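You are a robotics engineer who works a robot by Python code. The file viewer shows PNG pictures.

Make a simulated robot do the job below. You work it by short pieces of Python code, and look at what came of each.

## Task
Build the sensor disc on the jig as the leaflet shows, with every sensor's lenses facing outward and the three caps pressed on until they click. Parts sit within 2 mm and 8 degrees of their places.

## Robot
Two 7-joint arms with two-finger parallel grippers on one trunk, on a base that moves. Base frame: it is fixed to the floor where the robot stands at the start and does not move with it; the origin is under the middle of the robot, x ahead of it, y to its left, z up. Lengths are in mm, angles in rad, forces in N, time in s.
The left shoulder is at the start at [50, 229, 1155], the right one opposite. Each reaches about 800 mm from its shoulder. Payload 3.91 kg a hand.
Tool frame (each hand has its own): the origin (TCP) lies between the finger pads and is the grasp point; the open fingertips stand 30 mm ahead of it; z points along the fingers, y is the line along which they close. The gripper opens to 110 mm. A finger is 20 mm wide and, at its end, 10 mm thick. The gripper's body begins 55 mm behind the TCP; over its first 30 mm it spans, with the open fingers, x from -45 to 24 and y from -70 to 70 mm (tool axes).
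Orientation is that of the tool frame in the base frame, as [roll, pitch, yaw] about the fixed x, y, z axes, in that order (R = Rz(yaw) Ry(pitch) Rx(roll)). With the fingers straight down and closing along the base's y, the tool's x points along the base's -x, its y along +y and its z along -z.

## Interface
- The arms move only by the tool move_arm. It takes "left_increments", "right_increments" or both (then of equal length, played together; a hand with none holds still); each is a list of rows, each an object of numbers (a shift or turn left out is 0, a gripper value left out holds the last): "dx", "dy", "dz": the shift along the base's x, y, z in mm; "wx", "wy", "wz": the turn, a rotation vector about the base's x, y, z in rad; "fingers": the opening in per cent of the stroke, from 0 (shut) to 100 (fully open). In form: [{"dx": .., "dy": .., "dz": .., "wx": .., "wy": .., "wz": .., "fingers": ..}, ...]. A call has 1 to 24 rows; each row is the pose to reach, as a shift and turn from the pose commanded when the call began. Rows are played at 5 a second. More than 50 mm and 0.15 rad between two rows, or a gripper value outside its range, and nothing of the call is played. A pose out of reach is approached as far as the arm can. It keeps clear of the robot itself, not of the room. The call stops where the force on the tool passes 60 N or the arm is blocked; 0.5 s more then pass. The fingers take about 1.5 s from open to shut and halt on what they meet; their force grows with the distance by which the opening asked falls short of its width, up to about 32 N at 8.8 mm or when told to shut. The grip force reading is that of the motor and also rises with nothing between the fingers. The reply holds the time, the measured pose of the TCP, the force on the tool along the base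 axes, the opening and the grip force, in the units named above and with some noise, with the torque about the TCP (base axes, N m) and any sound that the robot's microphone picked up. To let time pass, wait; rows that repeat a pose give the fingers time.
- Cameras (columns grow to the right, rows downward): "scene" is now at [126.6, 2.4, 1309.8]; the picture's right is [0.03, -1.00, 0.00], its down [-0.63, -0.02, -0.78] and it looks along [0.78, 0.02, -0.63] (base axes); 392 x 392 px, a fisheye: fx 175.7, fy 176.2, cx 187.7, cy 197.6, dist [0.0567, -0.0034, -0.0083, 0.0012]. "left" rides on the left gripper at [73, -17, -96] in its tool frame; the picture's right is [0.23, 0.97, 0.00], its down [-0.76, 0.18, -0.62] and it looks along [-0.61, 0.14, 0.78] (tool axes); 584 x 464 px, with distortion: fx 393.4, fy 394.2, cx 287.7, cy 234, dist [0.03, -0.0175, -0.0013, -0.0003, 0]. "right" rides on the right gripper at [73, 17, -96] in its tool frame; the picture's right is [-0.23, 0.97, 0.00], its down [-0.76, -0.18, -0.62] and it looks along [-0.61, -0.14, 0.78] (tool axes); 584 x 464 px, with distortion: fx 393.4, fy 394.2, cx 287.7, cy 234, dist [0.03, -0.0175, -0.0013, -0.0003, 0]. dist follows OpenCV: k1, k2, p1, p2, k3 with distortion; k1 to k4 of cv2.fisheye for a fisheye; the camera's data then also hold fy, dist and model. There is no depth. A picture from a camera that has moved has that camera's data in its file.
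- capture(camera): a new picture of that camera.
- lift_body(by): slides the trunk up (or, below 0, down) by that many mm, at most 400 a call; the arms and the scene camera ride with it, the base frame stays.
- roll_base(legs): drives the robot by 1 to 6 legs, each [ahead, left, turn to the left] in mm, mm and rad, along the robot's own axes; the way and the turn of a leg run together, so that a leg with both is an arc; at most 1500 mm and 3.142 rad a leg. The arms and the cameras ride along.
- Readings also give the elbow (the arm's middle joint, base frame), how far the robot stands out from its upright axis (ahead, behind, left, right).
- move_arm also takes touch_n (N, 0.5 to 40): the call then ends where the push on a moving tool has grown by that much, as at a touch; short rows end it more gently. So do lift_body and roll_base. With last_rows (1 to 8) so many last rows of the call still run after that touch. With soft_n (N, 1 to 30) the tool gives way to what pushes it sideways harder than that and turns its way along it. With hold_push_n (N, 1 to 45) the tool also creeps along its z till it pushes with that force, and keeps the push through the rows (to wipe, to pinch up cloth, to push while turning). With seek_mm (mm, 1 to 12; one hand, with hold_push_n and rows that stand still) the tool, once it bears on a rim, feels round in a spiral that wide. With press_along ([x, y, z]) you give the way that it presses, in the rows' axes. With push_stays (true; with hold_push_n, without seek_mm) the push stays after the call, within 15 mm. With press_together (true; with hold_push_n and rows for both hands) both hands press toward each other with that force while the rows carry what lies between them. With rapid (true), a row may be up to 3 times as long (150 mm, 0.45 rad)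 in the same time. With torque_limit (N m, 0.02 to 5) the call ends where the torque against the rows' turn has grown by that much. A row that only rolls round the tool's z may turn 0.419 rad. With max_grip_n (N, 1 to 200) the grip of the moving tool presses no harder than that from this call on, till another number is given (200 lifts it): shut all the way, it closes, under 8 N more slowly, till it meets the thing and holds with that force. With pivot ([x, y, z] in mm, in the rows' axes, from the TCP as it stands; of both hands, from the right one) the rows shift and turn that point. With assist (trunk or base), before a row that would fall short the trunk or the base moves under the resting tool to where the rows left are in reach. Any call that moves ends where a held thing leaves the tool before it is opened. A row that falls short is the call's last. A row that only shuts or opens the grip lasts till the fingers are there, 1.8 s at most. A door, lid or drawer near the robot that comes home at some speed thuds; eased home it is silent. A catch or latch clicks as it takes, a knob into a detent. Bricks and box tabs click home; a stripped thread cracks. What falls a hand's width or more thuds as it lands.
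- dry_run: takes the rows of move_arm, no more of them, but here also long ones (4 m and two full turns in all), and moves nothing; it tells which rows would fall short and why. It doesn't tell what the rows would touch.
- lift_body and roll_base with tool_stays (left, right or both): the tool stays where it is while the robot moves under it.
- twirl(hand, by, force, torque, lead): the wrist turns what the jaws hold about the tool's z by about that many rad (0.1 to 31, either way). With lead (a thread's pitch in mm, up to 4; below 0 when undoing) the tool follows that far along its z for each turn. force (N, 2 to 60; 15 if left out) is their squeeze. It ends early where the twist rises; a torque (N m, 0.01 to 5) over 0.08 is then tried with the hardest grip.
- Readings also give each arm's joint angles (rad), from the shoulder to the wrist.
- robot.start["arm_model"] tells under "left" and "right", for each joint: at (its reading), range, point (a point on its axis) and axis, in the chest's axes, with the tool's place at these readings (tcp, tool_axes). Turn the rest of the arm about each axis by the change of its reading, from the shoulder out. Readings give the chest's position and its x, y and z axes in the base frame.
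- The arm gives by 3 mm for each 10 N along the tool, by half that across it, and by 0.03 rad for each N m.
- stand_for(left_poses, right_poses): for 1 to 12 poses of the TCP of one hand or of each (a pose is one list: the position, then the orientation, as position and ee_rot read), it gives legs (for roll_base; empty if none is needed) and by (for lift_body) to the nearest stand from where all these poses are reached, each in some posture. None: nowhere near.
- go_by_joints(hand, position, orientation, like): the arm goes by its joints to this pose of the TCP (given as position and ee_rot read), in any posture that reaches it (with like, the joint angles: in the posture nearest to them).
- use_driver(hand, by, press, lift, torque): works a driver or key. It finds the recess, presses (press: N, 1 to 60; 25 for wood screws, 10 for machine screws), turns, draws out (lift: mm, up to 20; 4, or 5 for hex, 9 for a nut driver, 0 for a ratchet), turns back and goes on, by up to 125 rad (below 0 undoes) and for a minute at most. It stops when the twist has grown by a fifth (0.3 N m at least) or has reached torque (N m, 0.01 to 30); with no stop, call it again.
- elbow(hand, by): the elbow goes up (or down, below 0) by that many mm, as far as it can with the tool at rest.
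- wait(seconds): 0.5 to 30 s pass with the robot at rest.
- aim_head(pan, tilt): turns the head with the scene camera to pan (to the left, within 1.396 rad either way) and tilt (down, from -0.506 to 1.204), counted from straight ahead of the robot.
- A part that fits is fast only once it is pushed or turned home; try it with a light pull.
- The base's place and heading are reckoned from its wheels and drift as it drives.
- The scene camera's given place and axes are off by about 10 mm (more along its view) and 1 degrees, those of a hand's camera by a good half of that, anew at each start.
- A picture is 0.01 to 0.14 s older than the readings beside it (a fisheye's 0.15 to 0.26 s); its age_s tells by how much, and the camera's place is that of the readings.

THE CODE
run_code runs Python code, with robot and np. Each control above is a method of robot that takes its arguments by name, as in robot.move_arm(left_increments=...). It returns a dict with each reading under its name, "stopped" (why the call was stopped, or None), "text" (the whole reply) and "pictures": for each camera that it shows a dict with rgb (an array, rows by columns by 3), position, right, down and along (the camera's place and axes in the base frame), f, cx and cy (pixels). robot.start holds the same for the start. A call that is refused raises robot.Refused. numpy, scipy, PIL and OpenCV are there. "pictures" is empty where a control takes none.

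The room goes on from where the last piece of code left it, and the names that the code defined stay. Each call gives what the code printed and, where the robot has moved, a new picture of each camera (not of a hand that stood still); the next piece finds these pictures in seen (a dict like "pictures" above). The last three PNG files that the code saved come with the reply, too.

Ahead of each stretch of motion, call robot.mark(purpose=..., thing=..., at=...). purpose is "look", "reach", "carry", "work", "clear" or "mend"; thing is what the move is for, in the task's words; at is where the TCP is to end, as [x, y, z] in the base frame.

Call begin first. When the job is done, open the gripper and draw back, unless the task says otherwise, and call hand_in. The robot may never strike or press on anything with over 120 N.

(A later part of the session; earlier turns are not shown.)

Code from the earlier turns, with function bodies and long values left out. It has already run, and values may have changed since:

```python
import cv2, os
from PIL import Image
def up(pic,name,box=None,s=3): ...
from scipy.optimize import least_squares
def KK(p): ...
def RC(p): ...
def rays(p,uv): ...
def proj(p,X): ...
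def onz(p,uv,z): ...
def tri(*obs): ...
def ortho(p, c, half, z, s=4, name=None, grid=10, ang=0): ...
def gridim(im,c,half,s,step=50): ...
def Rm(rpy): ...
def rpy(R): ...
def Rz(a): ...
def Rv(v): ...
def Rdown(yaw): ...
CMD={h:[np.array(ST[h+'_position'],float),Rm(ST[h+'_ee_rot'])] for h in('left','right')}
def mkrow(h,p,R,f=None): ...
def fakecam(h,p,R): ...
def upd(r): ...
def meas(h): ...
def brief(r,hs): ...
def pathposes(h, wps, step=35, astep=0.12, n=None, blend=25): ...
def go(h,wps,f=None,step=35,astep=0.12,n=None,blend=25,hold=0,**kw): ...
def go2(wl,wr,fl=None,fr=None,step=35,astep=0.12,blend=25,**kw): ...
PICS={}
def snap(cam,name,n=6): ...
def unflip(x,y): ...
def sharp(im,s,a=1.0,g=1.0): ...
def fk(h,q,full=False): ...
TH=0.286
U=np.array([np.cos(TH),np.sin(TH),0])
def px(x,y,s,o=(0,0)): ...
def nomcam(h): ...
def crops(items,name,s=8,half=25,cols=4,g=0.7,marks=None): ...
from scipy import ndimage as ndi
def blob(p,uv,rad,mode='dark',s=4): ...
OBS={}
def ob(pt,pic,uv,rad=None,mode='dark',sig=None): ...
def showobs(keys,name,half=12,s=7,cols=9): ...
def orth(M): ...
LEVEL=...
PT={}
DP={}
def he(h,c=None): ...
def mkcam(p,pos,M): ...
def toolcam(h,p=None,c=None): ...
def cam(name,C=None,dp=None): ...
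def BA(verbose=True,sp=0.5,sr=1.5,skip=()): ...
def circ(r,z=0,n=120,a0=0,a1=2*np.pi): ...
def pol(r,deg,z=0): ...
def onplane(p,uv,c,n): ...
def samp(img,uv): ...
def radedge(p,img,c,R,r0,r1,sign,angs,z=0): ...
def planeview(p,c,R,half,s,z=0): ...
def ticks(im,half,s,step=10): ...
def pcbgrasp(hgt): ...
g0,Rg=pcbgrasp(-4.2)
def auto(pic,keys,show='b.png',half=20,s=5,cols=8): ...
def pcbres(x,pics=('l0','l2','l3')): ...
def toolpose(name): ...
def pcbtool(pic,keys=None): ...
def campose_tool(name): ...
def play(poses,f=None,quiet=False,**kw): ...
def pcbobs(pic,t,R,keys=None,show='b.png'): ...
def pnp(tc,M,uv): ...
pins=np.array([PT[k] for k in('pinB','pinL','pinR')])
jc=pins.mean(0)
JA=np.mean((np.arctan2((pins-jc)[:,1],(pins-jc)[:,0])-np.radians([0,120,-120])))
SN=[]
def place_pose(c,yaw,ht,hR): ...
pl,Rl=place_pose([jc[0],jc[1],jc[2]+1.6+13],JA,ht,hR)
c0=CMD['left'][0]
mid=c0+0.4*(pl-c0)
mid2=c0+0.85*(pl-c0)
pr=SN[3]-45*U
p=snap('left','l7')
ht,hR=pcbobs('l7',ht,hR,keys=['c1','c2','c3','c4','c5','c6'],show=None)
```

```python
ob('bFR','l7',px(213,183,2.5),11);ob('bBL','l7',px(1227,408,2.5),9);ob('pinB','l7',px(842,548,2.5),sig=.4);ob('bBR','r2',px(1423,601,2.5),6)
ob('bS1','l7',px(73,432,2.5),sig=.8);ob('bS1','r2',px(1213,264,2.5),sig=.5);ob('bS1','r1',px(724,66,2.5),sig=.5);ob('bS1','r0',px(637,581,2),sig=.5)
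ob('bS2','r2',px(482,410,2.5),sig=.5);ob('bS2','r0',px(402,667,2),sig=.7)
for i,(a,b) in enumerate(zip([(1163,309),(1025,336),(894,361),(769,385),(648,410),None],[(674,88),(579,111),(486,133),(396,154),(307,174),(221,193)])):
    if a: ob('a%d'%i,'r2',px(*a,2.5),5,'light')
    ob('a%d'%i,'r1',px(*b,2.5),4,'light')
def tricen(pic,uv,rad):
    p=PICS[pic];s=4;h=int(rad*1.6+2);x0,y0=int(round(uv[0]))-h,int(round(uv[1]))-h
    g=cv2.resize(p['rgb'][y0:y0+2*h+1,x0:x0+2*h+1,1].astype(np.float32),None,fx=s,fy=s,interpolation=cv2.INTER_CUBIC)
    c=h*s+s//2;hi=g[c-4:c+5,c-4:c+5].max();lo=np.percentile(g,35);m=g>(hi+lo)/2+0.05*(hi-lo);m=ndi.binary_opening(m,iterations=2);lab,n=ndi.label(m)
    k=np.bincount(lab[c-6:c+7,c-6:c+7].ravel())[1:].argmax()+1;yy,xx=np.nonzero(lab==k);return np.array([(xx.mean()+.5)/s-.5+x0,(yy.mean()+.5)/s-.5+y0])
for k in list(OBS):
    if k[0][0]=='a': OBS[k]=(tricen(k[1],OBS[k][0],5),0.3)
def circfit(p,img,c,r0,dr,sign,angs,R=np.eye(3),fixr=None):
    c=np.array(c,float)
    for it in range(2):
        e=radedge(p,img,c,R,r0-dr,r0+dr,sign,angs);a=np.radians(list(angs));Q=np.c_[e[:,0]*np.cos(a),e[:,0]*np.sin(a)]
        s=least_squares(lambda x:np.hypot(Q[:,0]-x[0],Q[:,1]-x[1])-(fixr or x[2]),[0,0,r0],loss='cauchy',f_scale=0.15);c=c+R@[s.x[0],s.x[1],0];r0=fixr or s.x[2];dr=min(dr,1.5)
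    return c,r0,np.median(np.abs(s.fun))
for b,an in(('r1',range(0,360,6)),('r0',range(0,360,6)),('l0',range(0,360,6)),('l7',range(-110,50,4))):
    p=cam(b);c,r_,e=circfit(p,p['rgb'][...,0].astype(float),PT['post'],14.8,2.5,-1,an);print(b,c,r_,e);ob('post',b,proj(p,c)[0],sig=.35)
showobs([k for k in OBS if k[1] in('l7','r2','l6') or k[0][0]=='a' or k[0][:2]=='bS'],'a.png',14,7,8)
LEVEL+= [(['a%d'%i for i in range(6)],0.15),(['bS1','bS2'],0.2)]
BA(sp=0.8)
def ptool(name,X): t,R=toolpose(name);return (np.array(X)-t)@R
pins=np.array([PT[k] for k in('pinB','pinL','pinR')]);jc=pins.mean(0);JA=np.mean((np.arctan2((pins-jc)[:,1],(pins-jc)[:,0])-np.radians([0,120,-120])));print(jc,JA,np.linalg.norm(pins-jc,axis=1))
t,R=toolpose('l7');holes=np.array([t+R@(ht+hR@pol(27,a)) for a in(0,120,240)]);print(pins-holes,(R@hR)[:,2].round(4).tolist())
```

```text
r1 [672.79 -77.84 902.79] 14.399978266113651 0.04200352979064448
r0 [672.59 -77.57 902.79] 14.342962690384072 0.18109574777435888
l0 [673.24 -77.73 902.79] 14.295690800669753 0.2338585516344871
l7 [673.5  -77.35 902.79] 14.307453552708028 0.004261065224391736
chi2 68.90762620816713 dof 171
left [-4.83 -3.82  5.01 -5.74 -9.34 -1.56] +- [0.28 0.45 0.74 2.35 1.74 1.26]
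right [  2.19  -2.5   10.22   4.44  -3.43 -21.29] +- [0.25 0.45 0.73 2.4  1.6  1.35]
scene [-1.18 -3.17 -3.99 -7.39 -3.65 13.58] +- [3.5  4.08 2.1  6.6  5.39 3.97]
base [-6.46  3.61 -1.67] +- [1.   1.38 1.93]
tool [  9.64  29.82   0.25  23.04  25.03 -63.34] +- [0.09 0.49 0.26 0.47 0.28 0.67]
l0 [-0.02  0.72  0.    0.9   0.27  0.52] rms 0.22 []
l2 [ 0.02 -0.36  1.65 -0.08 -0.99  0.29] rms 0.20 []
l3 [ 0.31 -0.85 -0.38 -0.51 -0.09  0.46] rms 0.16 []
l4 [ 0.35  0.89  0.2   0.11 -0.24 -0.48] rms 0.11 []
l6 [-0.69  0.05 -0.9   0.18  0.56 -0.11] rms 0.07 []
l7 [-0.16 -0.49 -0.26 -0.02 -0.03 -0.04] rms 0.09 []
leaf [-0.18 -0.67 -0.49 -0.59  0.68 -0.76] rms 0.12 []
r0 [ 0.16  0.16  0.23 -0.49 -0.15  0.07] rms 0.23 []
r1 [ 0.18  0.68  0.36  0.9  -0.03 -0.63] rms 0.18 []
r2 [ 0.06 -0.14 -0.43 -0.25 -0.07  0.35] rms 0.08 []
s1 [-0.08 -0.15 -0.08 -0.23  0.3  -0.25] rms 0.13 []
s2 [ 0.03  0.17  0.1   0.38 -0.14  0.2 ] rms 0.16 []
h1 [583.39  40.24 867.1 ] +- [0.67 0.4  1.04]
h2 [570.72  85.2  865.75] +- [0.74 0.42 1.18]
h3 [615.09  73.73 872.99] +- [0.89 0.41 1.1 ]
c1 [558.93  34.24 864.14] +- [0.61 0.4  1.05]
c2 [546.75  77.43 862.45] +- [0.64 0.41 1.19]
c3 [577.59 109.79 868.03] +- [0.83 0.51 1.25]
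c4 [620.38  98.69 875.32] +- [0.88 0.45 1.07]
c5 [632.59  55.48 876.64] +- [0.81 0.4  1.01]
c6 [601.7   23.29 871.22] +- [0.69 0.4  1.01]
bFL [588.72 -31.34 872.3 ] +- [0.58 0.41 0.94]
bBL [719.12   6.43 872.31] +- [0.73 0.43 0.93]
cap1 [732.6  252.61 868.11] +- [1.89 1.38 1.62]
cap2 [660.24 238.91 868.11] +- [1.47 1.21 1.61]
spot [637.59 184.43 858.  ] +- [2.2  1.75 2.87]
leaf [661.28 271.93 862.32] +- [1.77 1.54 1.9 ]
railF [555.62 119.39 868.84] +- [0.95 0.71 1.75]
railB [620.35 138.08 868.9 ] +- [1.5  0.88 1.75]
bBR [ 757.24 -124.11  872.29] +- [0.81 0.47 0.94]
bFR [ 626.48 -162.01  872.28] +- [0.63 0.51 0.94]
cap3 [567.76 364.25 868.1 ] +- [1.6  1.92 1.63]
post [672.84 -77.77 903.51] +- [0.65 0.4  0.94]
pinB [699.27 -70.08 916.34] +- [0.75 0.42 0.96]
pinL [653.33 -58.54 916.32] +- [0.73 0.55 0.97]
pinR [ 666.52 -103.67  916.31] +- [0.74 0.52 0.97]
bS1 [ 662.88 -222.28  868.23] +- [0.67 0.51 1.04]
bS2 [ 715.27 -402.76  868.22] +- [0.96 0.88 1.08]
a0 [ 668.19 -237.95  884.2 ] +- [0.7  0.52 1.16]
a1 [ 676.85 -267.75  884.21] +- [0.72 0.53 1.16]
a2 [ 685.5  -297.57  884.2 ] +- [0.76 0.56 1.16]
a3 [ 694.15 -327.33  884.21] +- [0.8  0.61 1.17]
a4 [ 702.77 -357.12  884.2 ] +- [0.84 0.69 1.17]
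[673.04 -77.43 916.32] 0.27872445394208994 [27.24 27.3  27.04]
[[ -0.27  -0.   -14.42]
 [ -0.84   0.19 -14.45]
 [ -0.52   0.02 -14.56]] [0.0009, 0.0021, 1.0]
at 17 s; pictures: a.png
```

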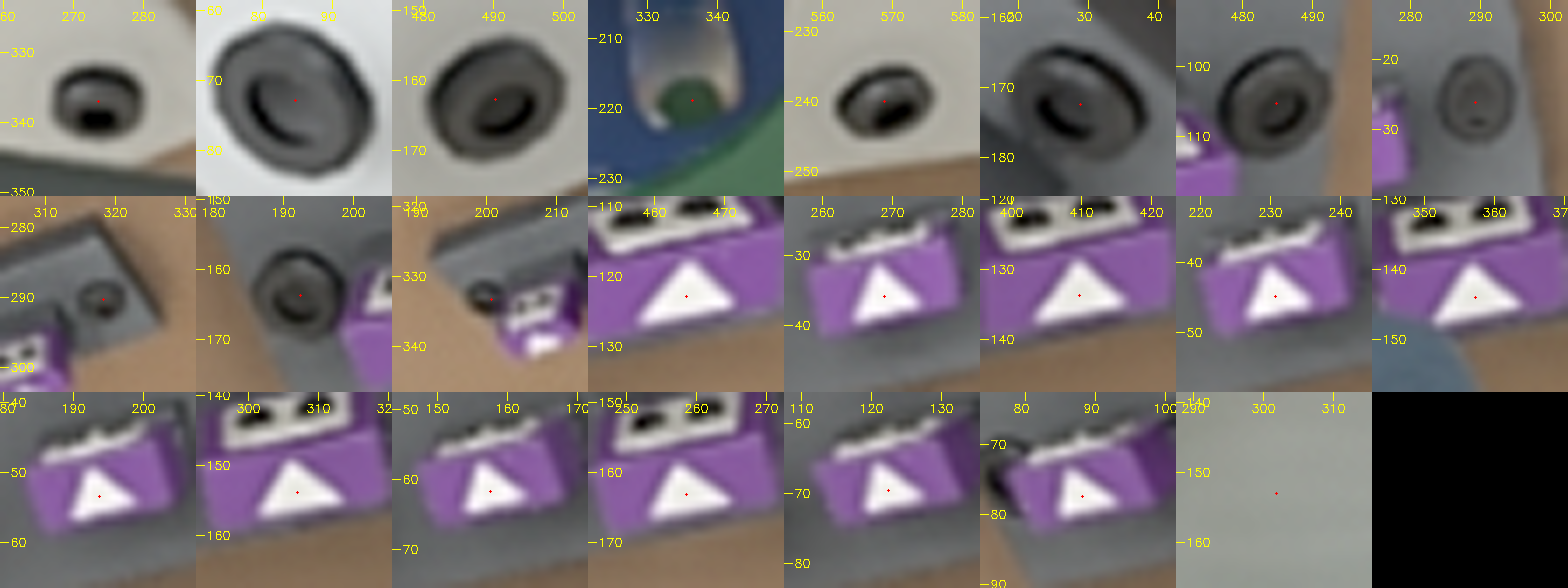

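```python
r=go('left',[(CMD['left'][0]+[-0.45,-0.1,-11.8],Rv([0.002,0,0])@CMD['left'][1])],step=5)
p=snap('left','l8');ht,hR=pcbobs('l8',ht,hR,keys=['c1','c2','c3','c4','c5','c6'],show=None)
def locate(name,sp=1.0,sr=1.5,extra=()):
    ks=[a for a,b in OBS if b==name and a in PT];Xs=np.array([PT[a] for a in ks]+[e[0] for e in extra]);uv=np.array([OBS[(a,name)][0] for a in ks]+[e[1] for e in extra]);sg=np.array([OBS[(a,name)][1] for a in ks]+[e[2] for e in extra])[:,None]
    s=least_squares(lambda x:np.r_[((proj(cam(name,None,x),Xs)-uv)/sg).ravel(),x/[sp,sp,sp,sr,sr,sr]],np.zeros(6),loss='soft_l1',f_scale=2);DP[name]=s.x
    print(name,'dp',s.x,'res',dict(zip(ks+list(range(len(extra))),(proj(cam(name),Xs)-uv).round(1).tolist())))
auto('l8',['bFR','bBL'],show=None);locate('l8')
p=cam('l8');c,r_,e=circfit(p,p['rgb'][...,0].astype(float),PT['post'],14.3,2,-1,range(-120,60,4));print(c,r_,e);ob('post','l8',proj(p,c)[0],sig=.3);locate('l8')
t,R=toolpose('l8');holes=np.array([t+R@(ht+hR@pol(27,a)) for a in(0,120,240)]);print(pins-holes,(R@hR)[:,2].round(4).tolist())
up(sharp(p['rgb'],1,0.8,0.7),'a.png',(200,100,400,270),7)
```

```text
t=17.9 stopped=None
 left pos [673.2, -78.6, 945.2] rot [-3.134, -0.001, 2.633] F [-0.5, 0.0, -0.7] T [0.01, -0.02, 0.0] w 102.1 gf 12.6 cmd [672.1 -76.5 945.8] 
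 left joints allow a turn about the tool's z of: [3.665, -2.269]
pnp rms 0.12 t [-0.87 -0.26 27.74] n [0.001, -0.005, -1.0] yaw 134.91
[('bFR', [71.8, 83.7], [-3.4, 2.2]), ('bBL', [500.4, 176.9], [-5.1, 1.6])]
l8 dp [-0.44  2.03  0.28  0.29  0.04  0.21] res {'bFR': [0.0, -0.0], 'bBL': [0.1, -0.0]}
[672.75 -77.78 903.51] 14.244155127050734 0.0012124121682628441
l8 dp [-0.4   2.06  0.31  0.18  0.29  0.09] res {'bFR': [-0.0, -0.1], 'bBL': [0.0, -0.1], 'post': [0.0, 0.1]}
[[ 0.02 -0.14 -1.38]
 [-0.56  0.05 -1.44]
 [-0.23 -0.11 -1.54]] [0.0016, 0.0024, 1.0]
at 18 s; pictures: scene, left, a.png
```

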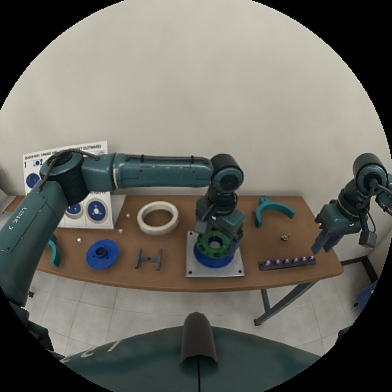

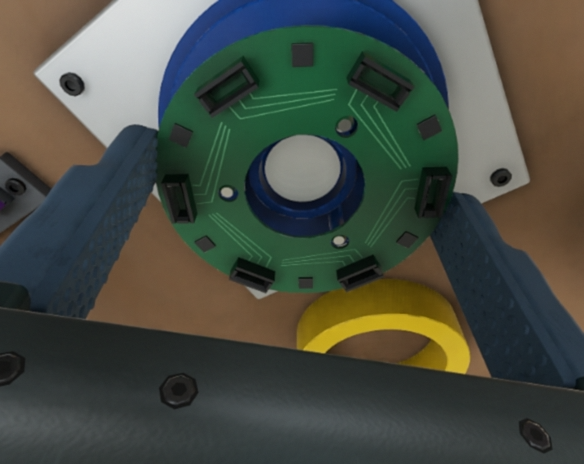

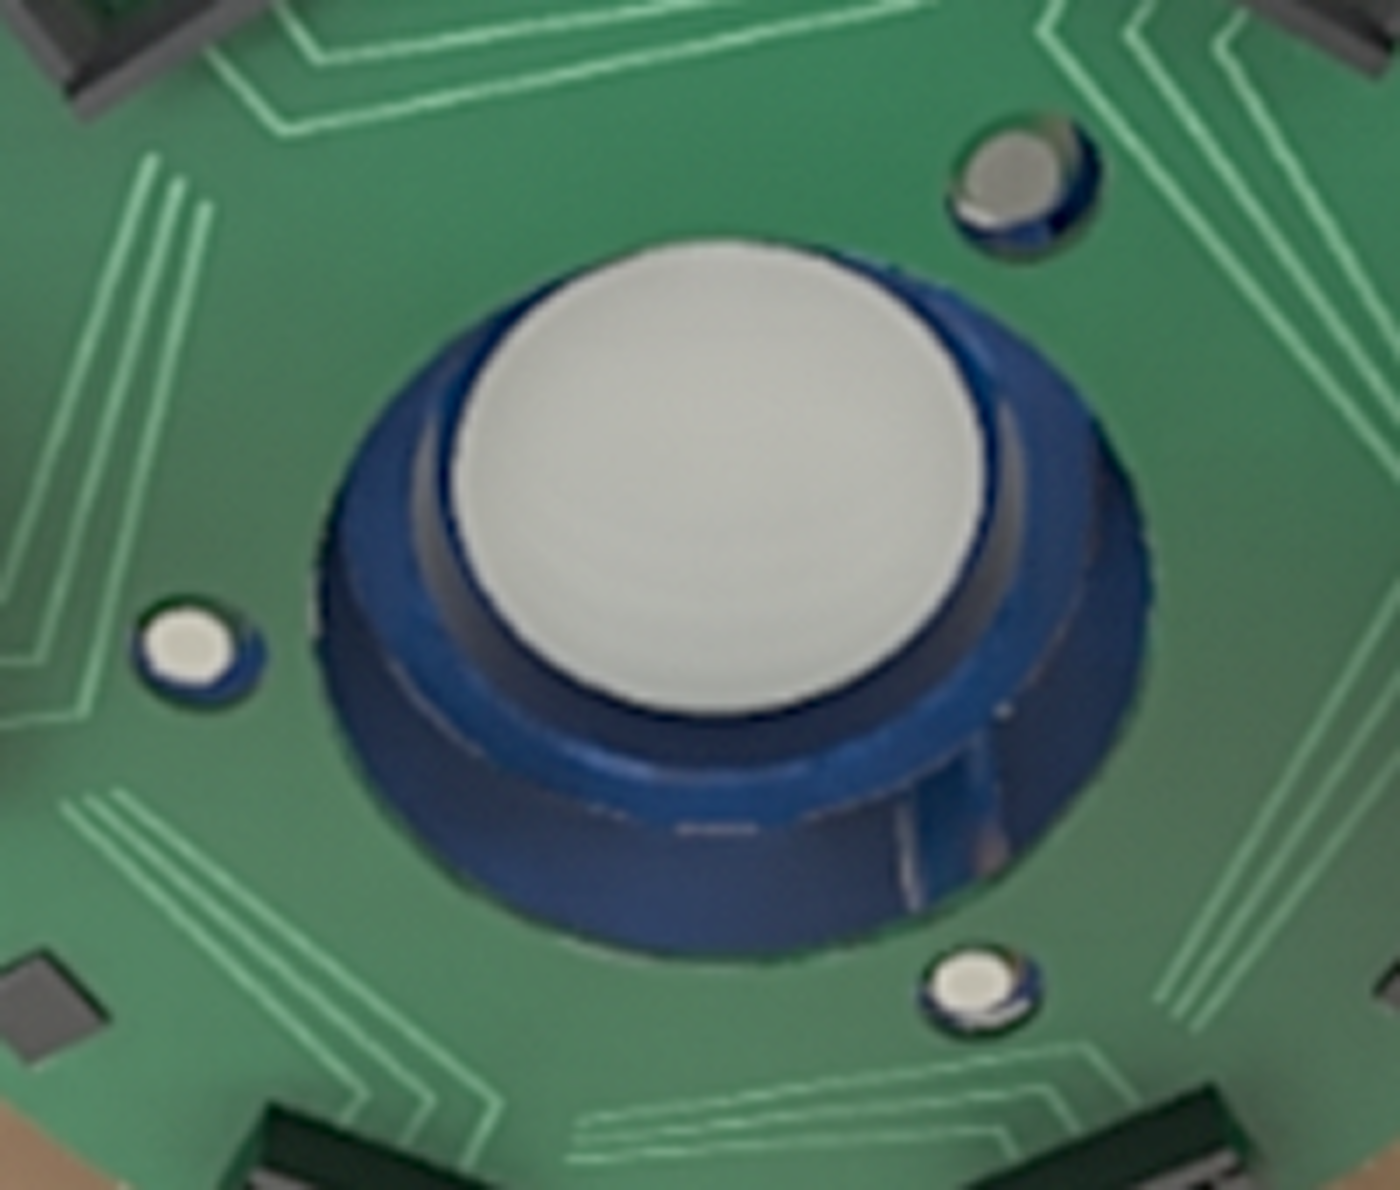

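```python
ob('pinL','l8',px(1012,172,7,(200,100)),sig=.3);ob('pinR','l8',px(188,645,7,(200,100)),sig=.3);ob('pinB','l8',px(973,982,7,(200,100)),sig=.3)
r=go('left',[(CMD['left'][0]+[-0.2,-0.15,-36],None)],step=4,touch_n=4)
p=snap('left','l9');ht2,hR2=pcbobs('l9',ht,hR,keys=['c1','c2','c3','c4','c5','c6'],show=None)
auto('l9',['bFR','bBL'],show=None);locate('l9')
t,R=toolpose('l9');print('pcb',t+R@ht2,(R@hR2)[:,2].round(4).tolist())
up(sharp(p['rgb'],1,0.8,0.7),'a.png',None,2.5)
```

```text
t=20.8 stopped=stopped in row 12 (left hand): the force on the tool changed by as much as was asked; the commanded pose now lies on the row's line, as far along as the tool got
 left pos [672.1, -77.5, 917.1] rot [-3.137, 0.001, 2.634] F [-0.1, -0.9, 0.7] T [0.06, -0.02, 0.01] w 102.1 gf 12.3 cmd [671.9 -76.7 917.1] 
 left joints allow a turn about the tool's z of: [3.665, -2.269] | stopped in row 12 (left hand): the force on the tool changed by as much as was asked; the commanded pose now lies on the row's line, as far along as the tool got
pnp rms 1.64 t [-1.29  0.16 28.94] n [-0.006, -0.031, -1.0] yaw 134.28
[('bFR', [37.3, 115.5], [-1.6, 4.3]), ('bBL', [527.3, 215.6], [-2.8, 3.1])]
l9 dp [-1.02  1.17 -0.46  0.33 -0.03 -0.32] res {'bFR': [0.0, -0.0], 'bBL': [0.0, 0.0]}
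pcb [672.24 -76.94 887.71] [-0.0083, -0.0259, 0.9996]
at 21 s; pictures: scene, left, a.png
```

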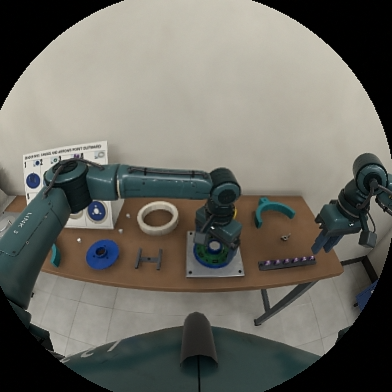

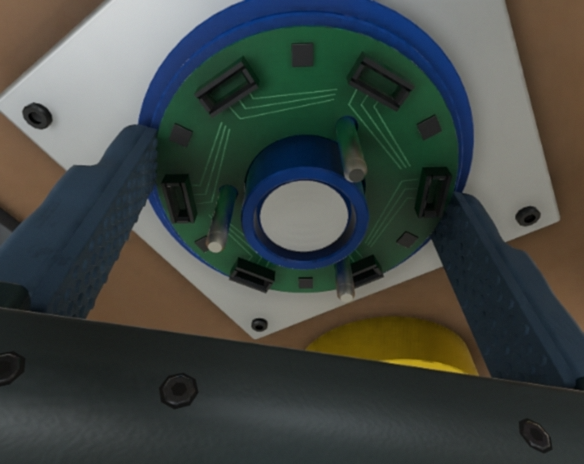

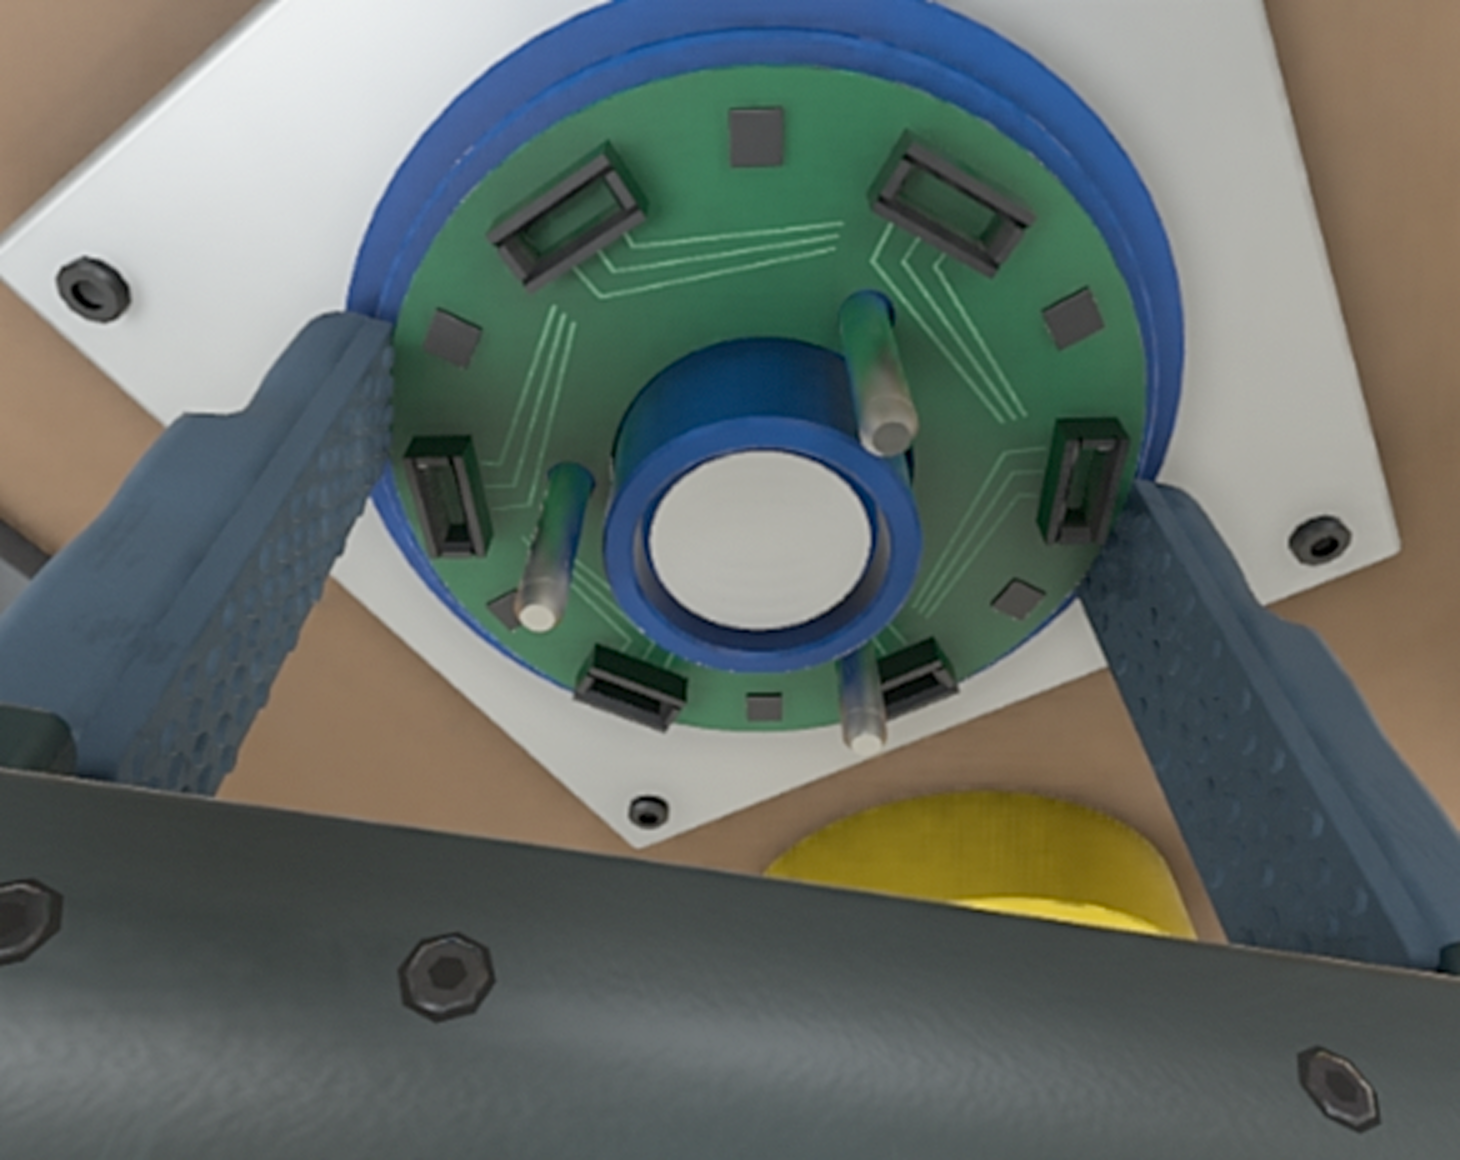

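```python
ob('bBR','l9',px(649,812,2.5),7);ob('pinL','l9',px(889,436,2.5),sig=.3);ob('pinR','l9',px(538,616,2.5),sig=.3);ob('pinB','l9',px(866,742,2.5),sig=.4);locate('l9')
p=cam('l9');c,r_,e=circfit(p,p['rgb'][...,0].astype(float),PT['post'],14.3,2,-1,range(0,360,4));print(c,r_,e);ob('post','l9',proj(p,c)[0],sig=.25)
BA(sp=0.9,verbose=False)
for k in('bFL','bFR','bBL','bBR','post','pinB','pinL','pinR'): print(k,PT[k])
pins=np.array([PT[k] for k in('pinB','pinL','pinR')]);jc=pins.mean(0);JA=np.mean((np.arctan2((pins-jc)[:,1],(pins-jc)[:,0])-np.radians([0,120,-120])));print(jc,JA,np.linalg.norm(pins-jc,axis=1))
ht2,hR2=pcbobs('l9',ht,hR,keys=['c1','c2','c3','c4','c5'],show=None)
t,R=toolpose('l9');print('tool',t,'pcb',t+R@ht2,(R@hR2)[:,2].round(4).tolist())
def overlay(p,curves,name=None,box=None,s=2.5,g=0.7):
    p=cam(p) if isinstance(p,str) else p
    box=box or (0,0,p['rgb'].shape[1],p['rgb'].shape[0])
    im=cv2.resize(sharp(p['rgb'],1,0.8,g)[box[1]:box[3],box[0]:box[2]],None,fx=s,fy=s,interpolation=cv2.INTER_CUBIC)
    cols=[(255,0,0),(255,255,0),(0,255,255),(255,0,255),(0,255,0),(255,128,0)]
    for i,c in enumerate(curves):
        for u,v in proj(p,c):
            if abs(u)<2000 and abs(v)<2000: cv2.circle(im,(int(round((u-box[0]+.5)*s-.5)),int(round((v-box[1]+.5)*s-.5))),1,cols[i%6],-1)
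    if name: Image.fromarray(im).save(name)
    return im
J0=np.array([jc[0],jc[1],0])
cv=[J0+circ(56,882),J0+circ(56,886.5)]
overlay('l9',cv,'a.png',(110,0,500,340),3.5);overlay('r0',cv,'b.png',(370,230,510,340),9);overlay('l6',cv,'c.png',(70,230,310,360),6)
```

```text
l9 dp [-0.89  1.52 -0.35 -2.09  1.03 -1.78] res {'bFR': [-0.2, -0.1], 'bBL': [-0.3, -0.1], 'bBR': [0.1, -0.0], 'pinL': [0.1, -0.2], 'pinR': [0.4, 0.1], 'pinB': [-0.4, 0.7]}
[672.76 -77.51 903.51] 14.267294735660071 0.005071157047747299
chi2 90.12811408075427 dof 197
left [ -4.67  -3.95   4.91  -6.65 -10.39  -1.4 ] +- [0.27 0.42 0.75 2.06 1.67 1.21]
right [  2.15  -2.58  10.18   3.88  -3.38 -21.03] +- [0.24 0.44 0.74 2.28 1.54 1.33]
scene [-0.95 -3.12 -4.21 -6.97 -3.45 13.53] +- [3.52 4.12 2.13 6.64 5.41 3.97]
base [-6.46  3.37 -1.66] +- [1.03 1.34 1.84]
tool [  9.65  29.84   0.27  23.25  24.97 -63.41] +- [0.09 0.49 0.26 0.46 0.28 0.68]
bFL [588.75 -31.73 872.48]
bFR [ 626.71 -162.39  872.46]
bBL [719.36   5.91 872.48]
bBR [ 757.43 -124.69  872.49]
post [673.07 -78.2  903.49]
pinB [699.62 -70.6  916.3 ]
pinL [653.71 -59.32 916.33]
pinR [ 666.89 -104.58  916.3 ]
[673.41 -78.17 916.31] 0.28221892346857463 [27.29 27.26 27.21]
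pnp rms 0.15 t [-0.84 -0.24 27.68] n [0.003, -0.002, -1.0] yaw 134.95
tool [671.52 -76.74 916.82] pcb [672.06 -77.47 889.14] [-0.0011, 0.0042, 1.0]
at 21 s; pictures: a.png, b.png, c.png
```

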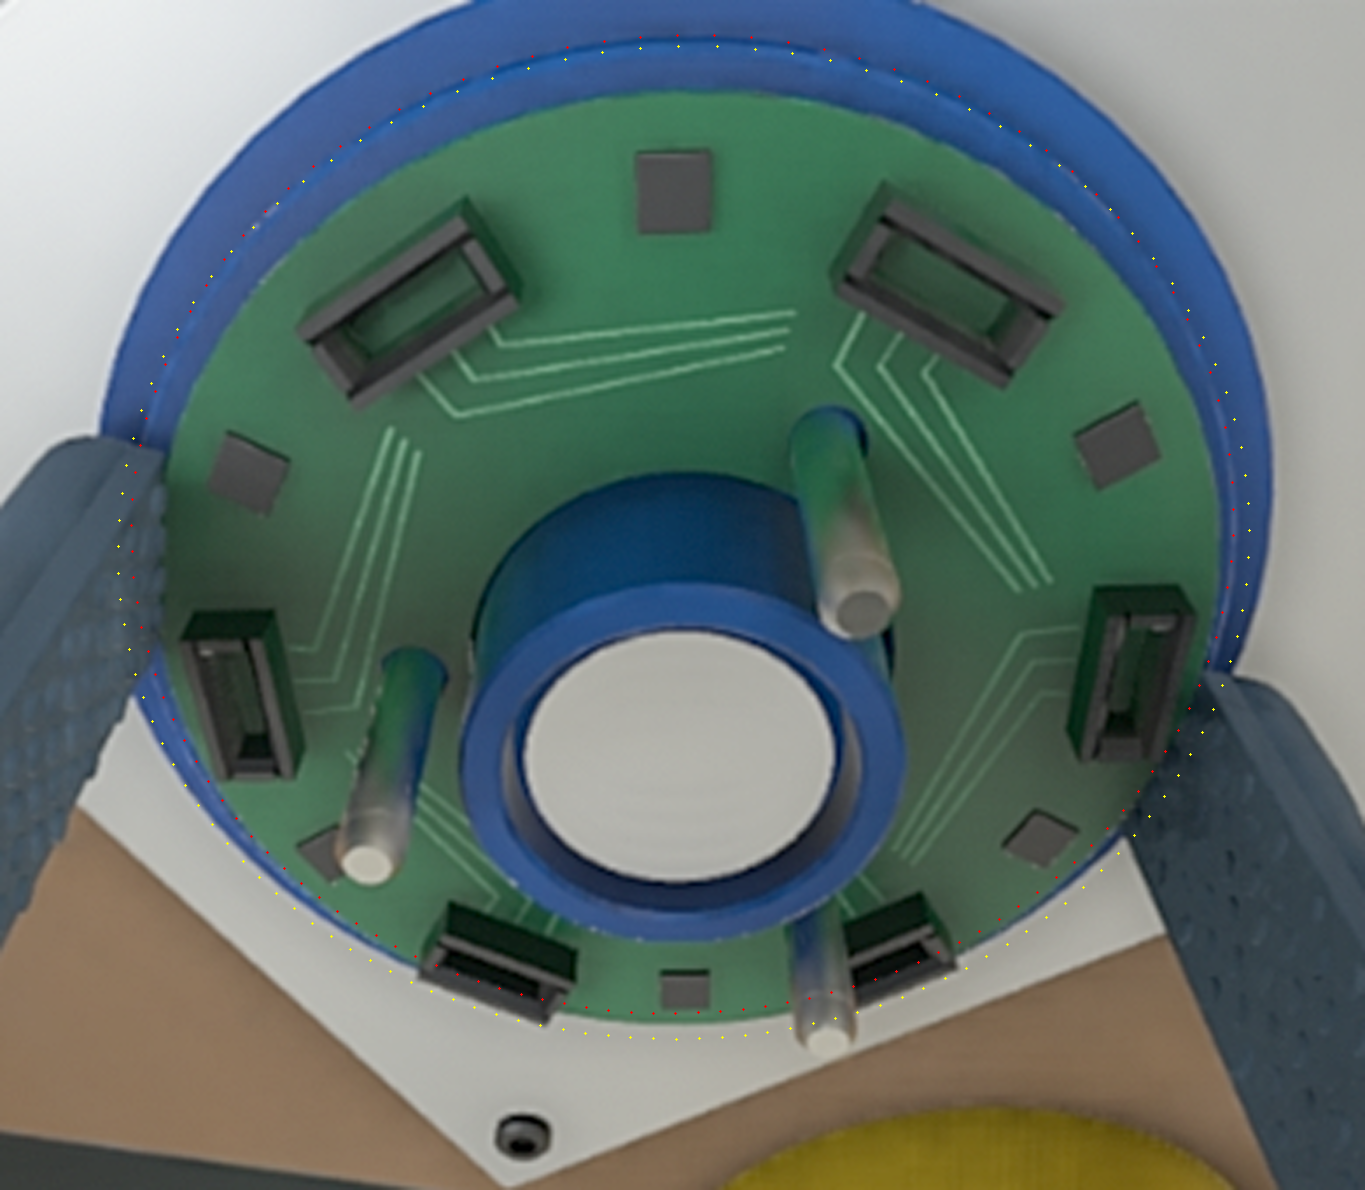

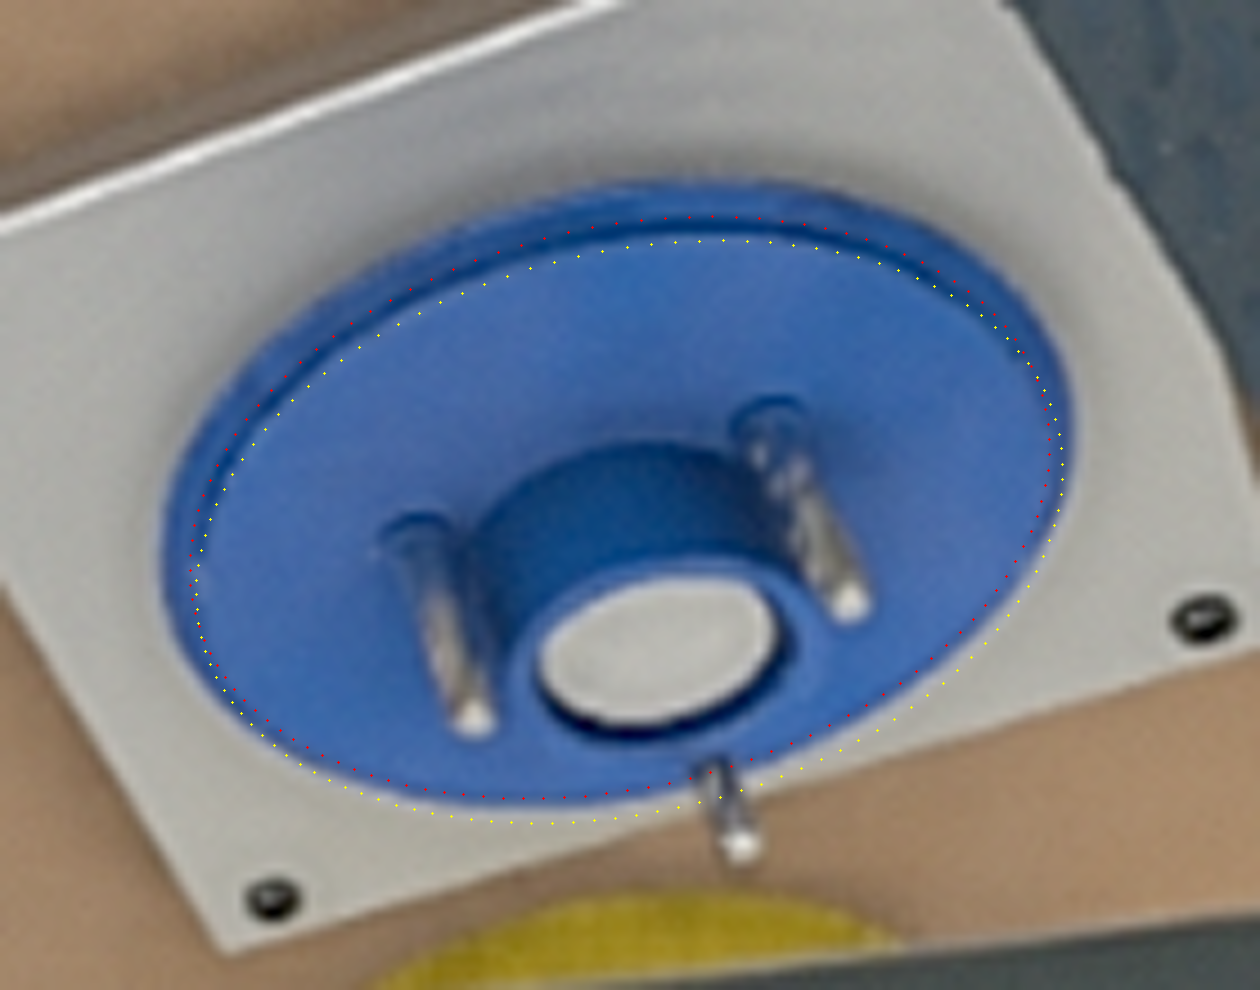

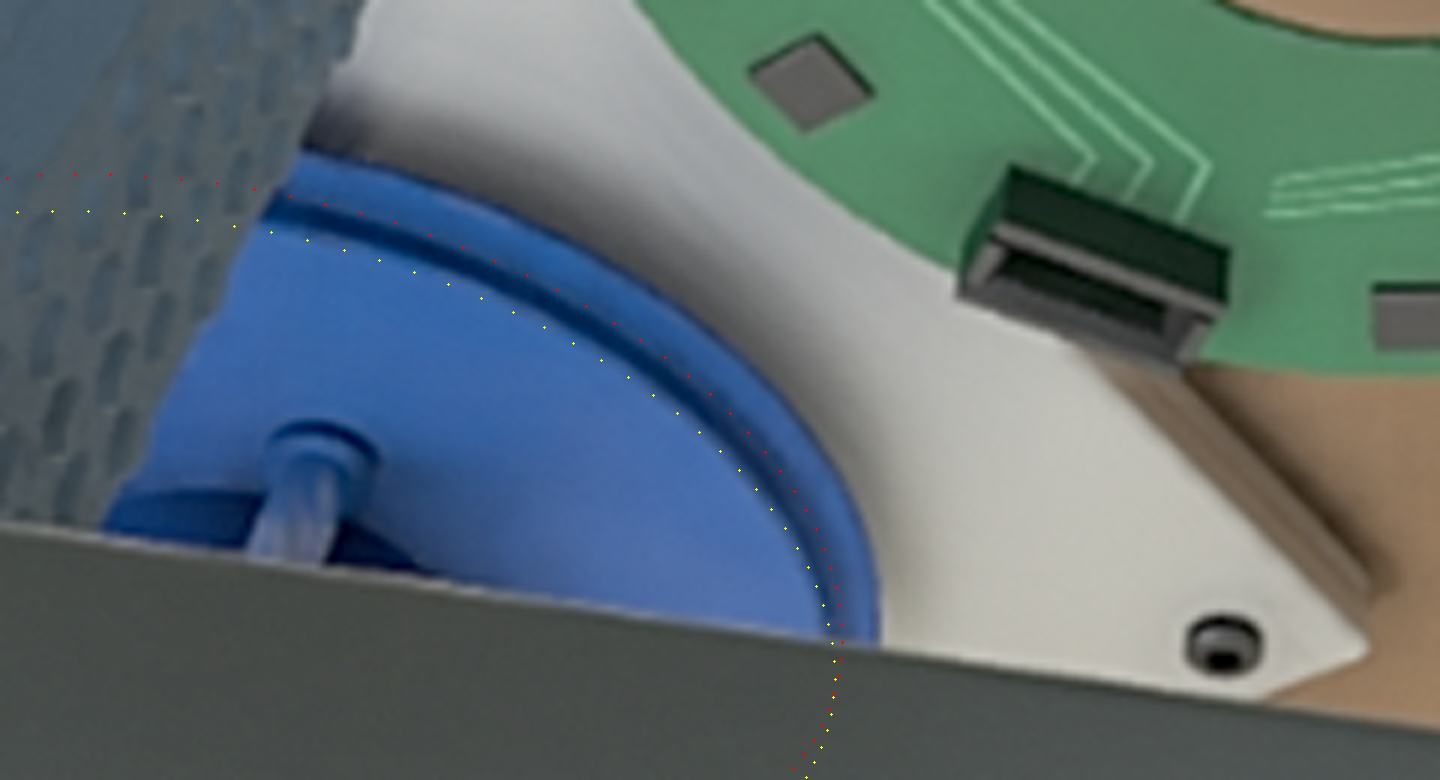

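```python
ring=np.array([757,140,886.])
cv=[ring*[1,1,0]+circ(70,886),ring*[1,1,0]+circ(56,886),ring*[1,1,0]+circ(70,858)]
robot.mark(purpose='clear',thing='green circuit board',at=[700,90,1010])
c0,Rl=CMD['left']
r=play({'left':[(c0,Rl)]*2},{'left':100})
p=snap('left','l10');pcbobs('l10',ht,hR,keys=['c1','c2','c3','c4','c5'],show=None)
if r['left_grip_width']>108:
    r=go('left',[(c0+[0,0,60],Rl),((700,90,1010),Rdown(JA))],step=30,blend=25)
    snap('left','l11');snap('scene','s3',10)
    overlay('l11',cv,'a.png');overlay('s3',cv,'b.png',(120,190,330,290),7)
```

```text
t=21.5 stopped=None
 left pos [672.0, -77.5, 917.0] rot [-3.137, 0.001, 2.634] F [0.2, 0.0, 0.3] T [-0.03, -0.01, -0.02] w 109.7 gf 0.0 cmd [671.9 -76.7 917.1] 
 left_mean force: [-0.23, 0.19, 0.41] | right_mean force: [0.25, 0.01, 0.17] | left joints allow a turn about the tool's z of: [3.665, -2.269]
pnp rms 0.13 t [-0.86 -0.17 27.88] n [0.001, -0.0, -1.0] yaw 135.21
t=24.3 stopped=None
 left pos [700.9, 90.0, 1008.4] rot [-3.138, 0.003, -2.862] F [-0.2, -0.2, 0.6] T [0.0, 0.0, -0.02] w 109.7 gf 0.0 cmd [ 700.   90. 1010.] 
 left joints allow a turn about the tool's z of: [4.014, -1.92]
at 24 s; pictures: scene, left, a.png, b.png
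```

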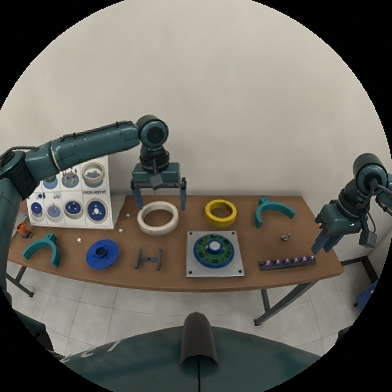

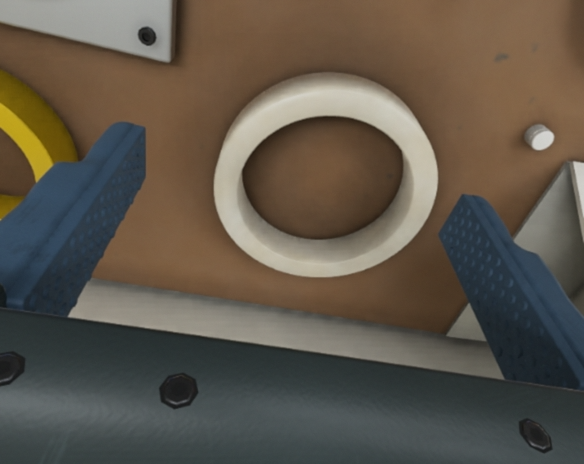

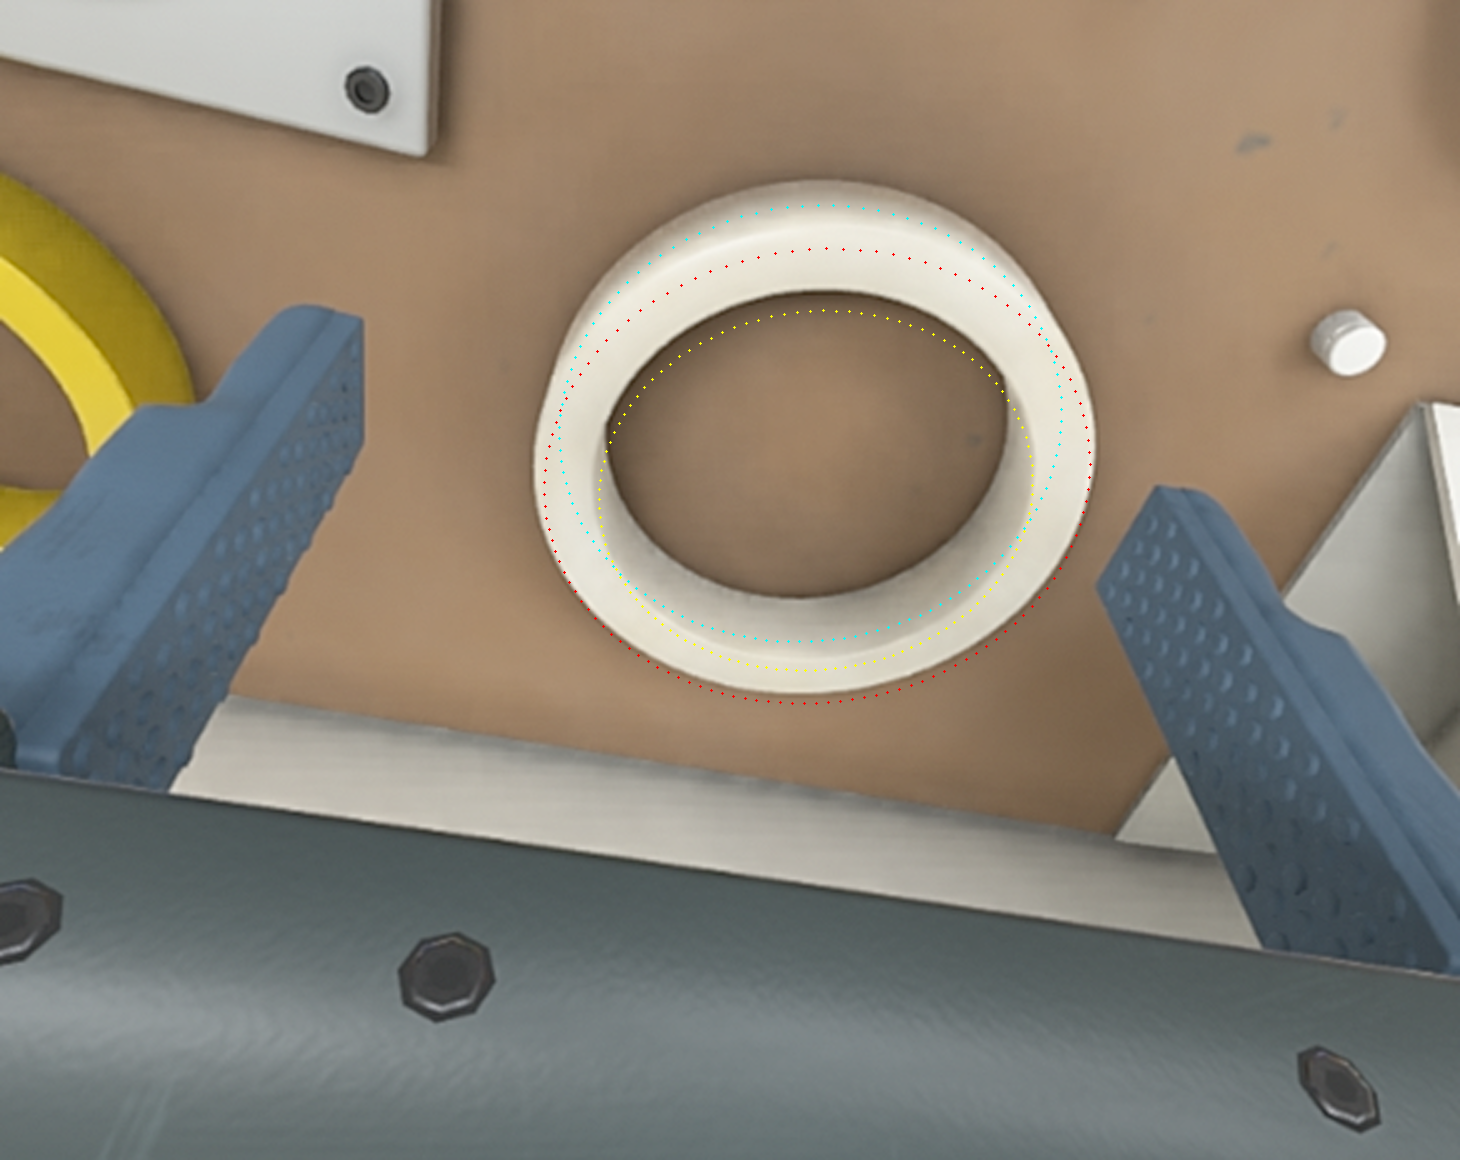

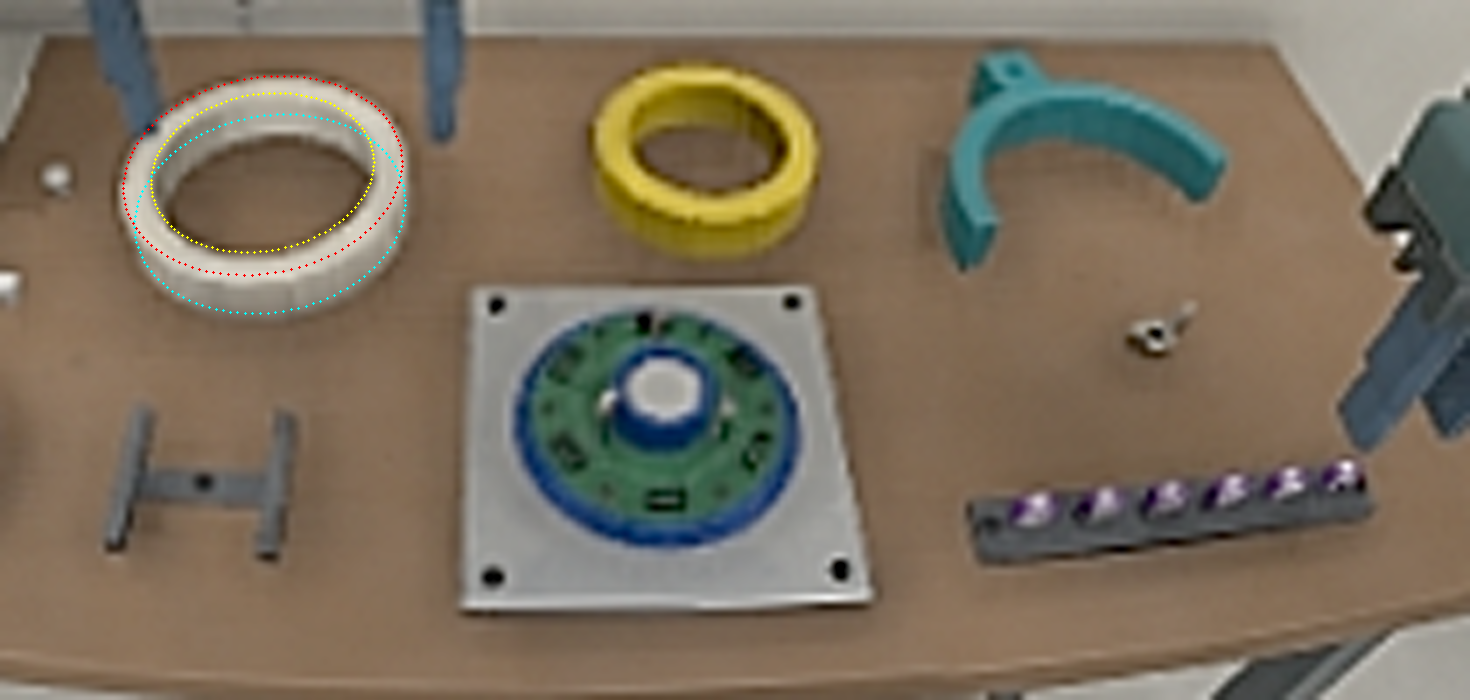

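```python
JA=0.2825;U=np.array([np.cos(JA),np.sin(JA),0]);V=np.array([-np.sin(JA),np.cos(JA),0])
ob('bBL','l11',px(367,89,2.5),9);ob('cap1','l11',px(1356,349,2.5),sig=.4);ob('spot','l11',px(1253,143,2.5))
step_=(PT['a4']-PT['a0'])/4;SN=[PT['a0']+i*step_-0.9*U for i in range(6)];print(np.array(SN),np.linalg.norm(step_),np.arctan2(step_[0],-step_[1]))
robot.mark(purpose='reach',thing='sensor 1',at=(SN[0]+[0,0,21.5]).round(1).tolist())
pr=SN[0]+[0,0,42]
r=go2([(CMD['left'][0]+85*V-15*U,None)],[(pr+[0,0,25],Rdown(JA)),(pr,Rdown(JA))],fl=26,fr=20,step=28,blend=20)
p=snap('right','r3');up(sharp(p['rgb'],1,0.8,0.7),'a.png',None,2.5);up(sharp(p['rgb'],1,0.8,0.7),'b.png',(150,90,400,220),6)
```

```text
[[ 667.54 -238.67  884.32]
 [ 676.18 -268.44  884.32]
 [ 684.81 -298.22  884.32]
 [ 693.45 -327.99  884.32]
 [ 702.08 -357.77  884.32]
 [ 710.72 -387.54  884.32]] 31.00207983835311 0.2822678852446018
t=26.4 stopped=None
 left pos [660.4, 168.9, 1008.2] rot [-3.142, 0.001, -2.863] F [0.3, 0.4, 0.4] T [-0.01, -0.02, 0.0] w 70.0 gf 0.0 cmd [ 661.9  167.4 1010. ]
 right pos [668.2, -239.9, 926.0] rot [-3.141, 0.002, -2.863] F [0.6, 0.5, -0.2] T [-0.01, 0.01, 0.01] w 22.0 gf 0.0 cmd [ 667.5 -238.7  926.3] 
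 left joints allow a turn about the tool's z of: [4.014, -1.92] | right joints allow a turn about the tool's z of: [4.887, -1.047]
at 28 s; pictures: scene, right, left, a.png, b.png
```

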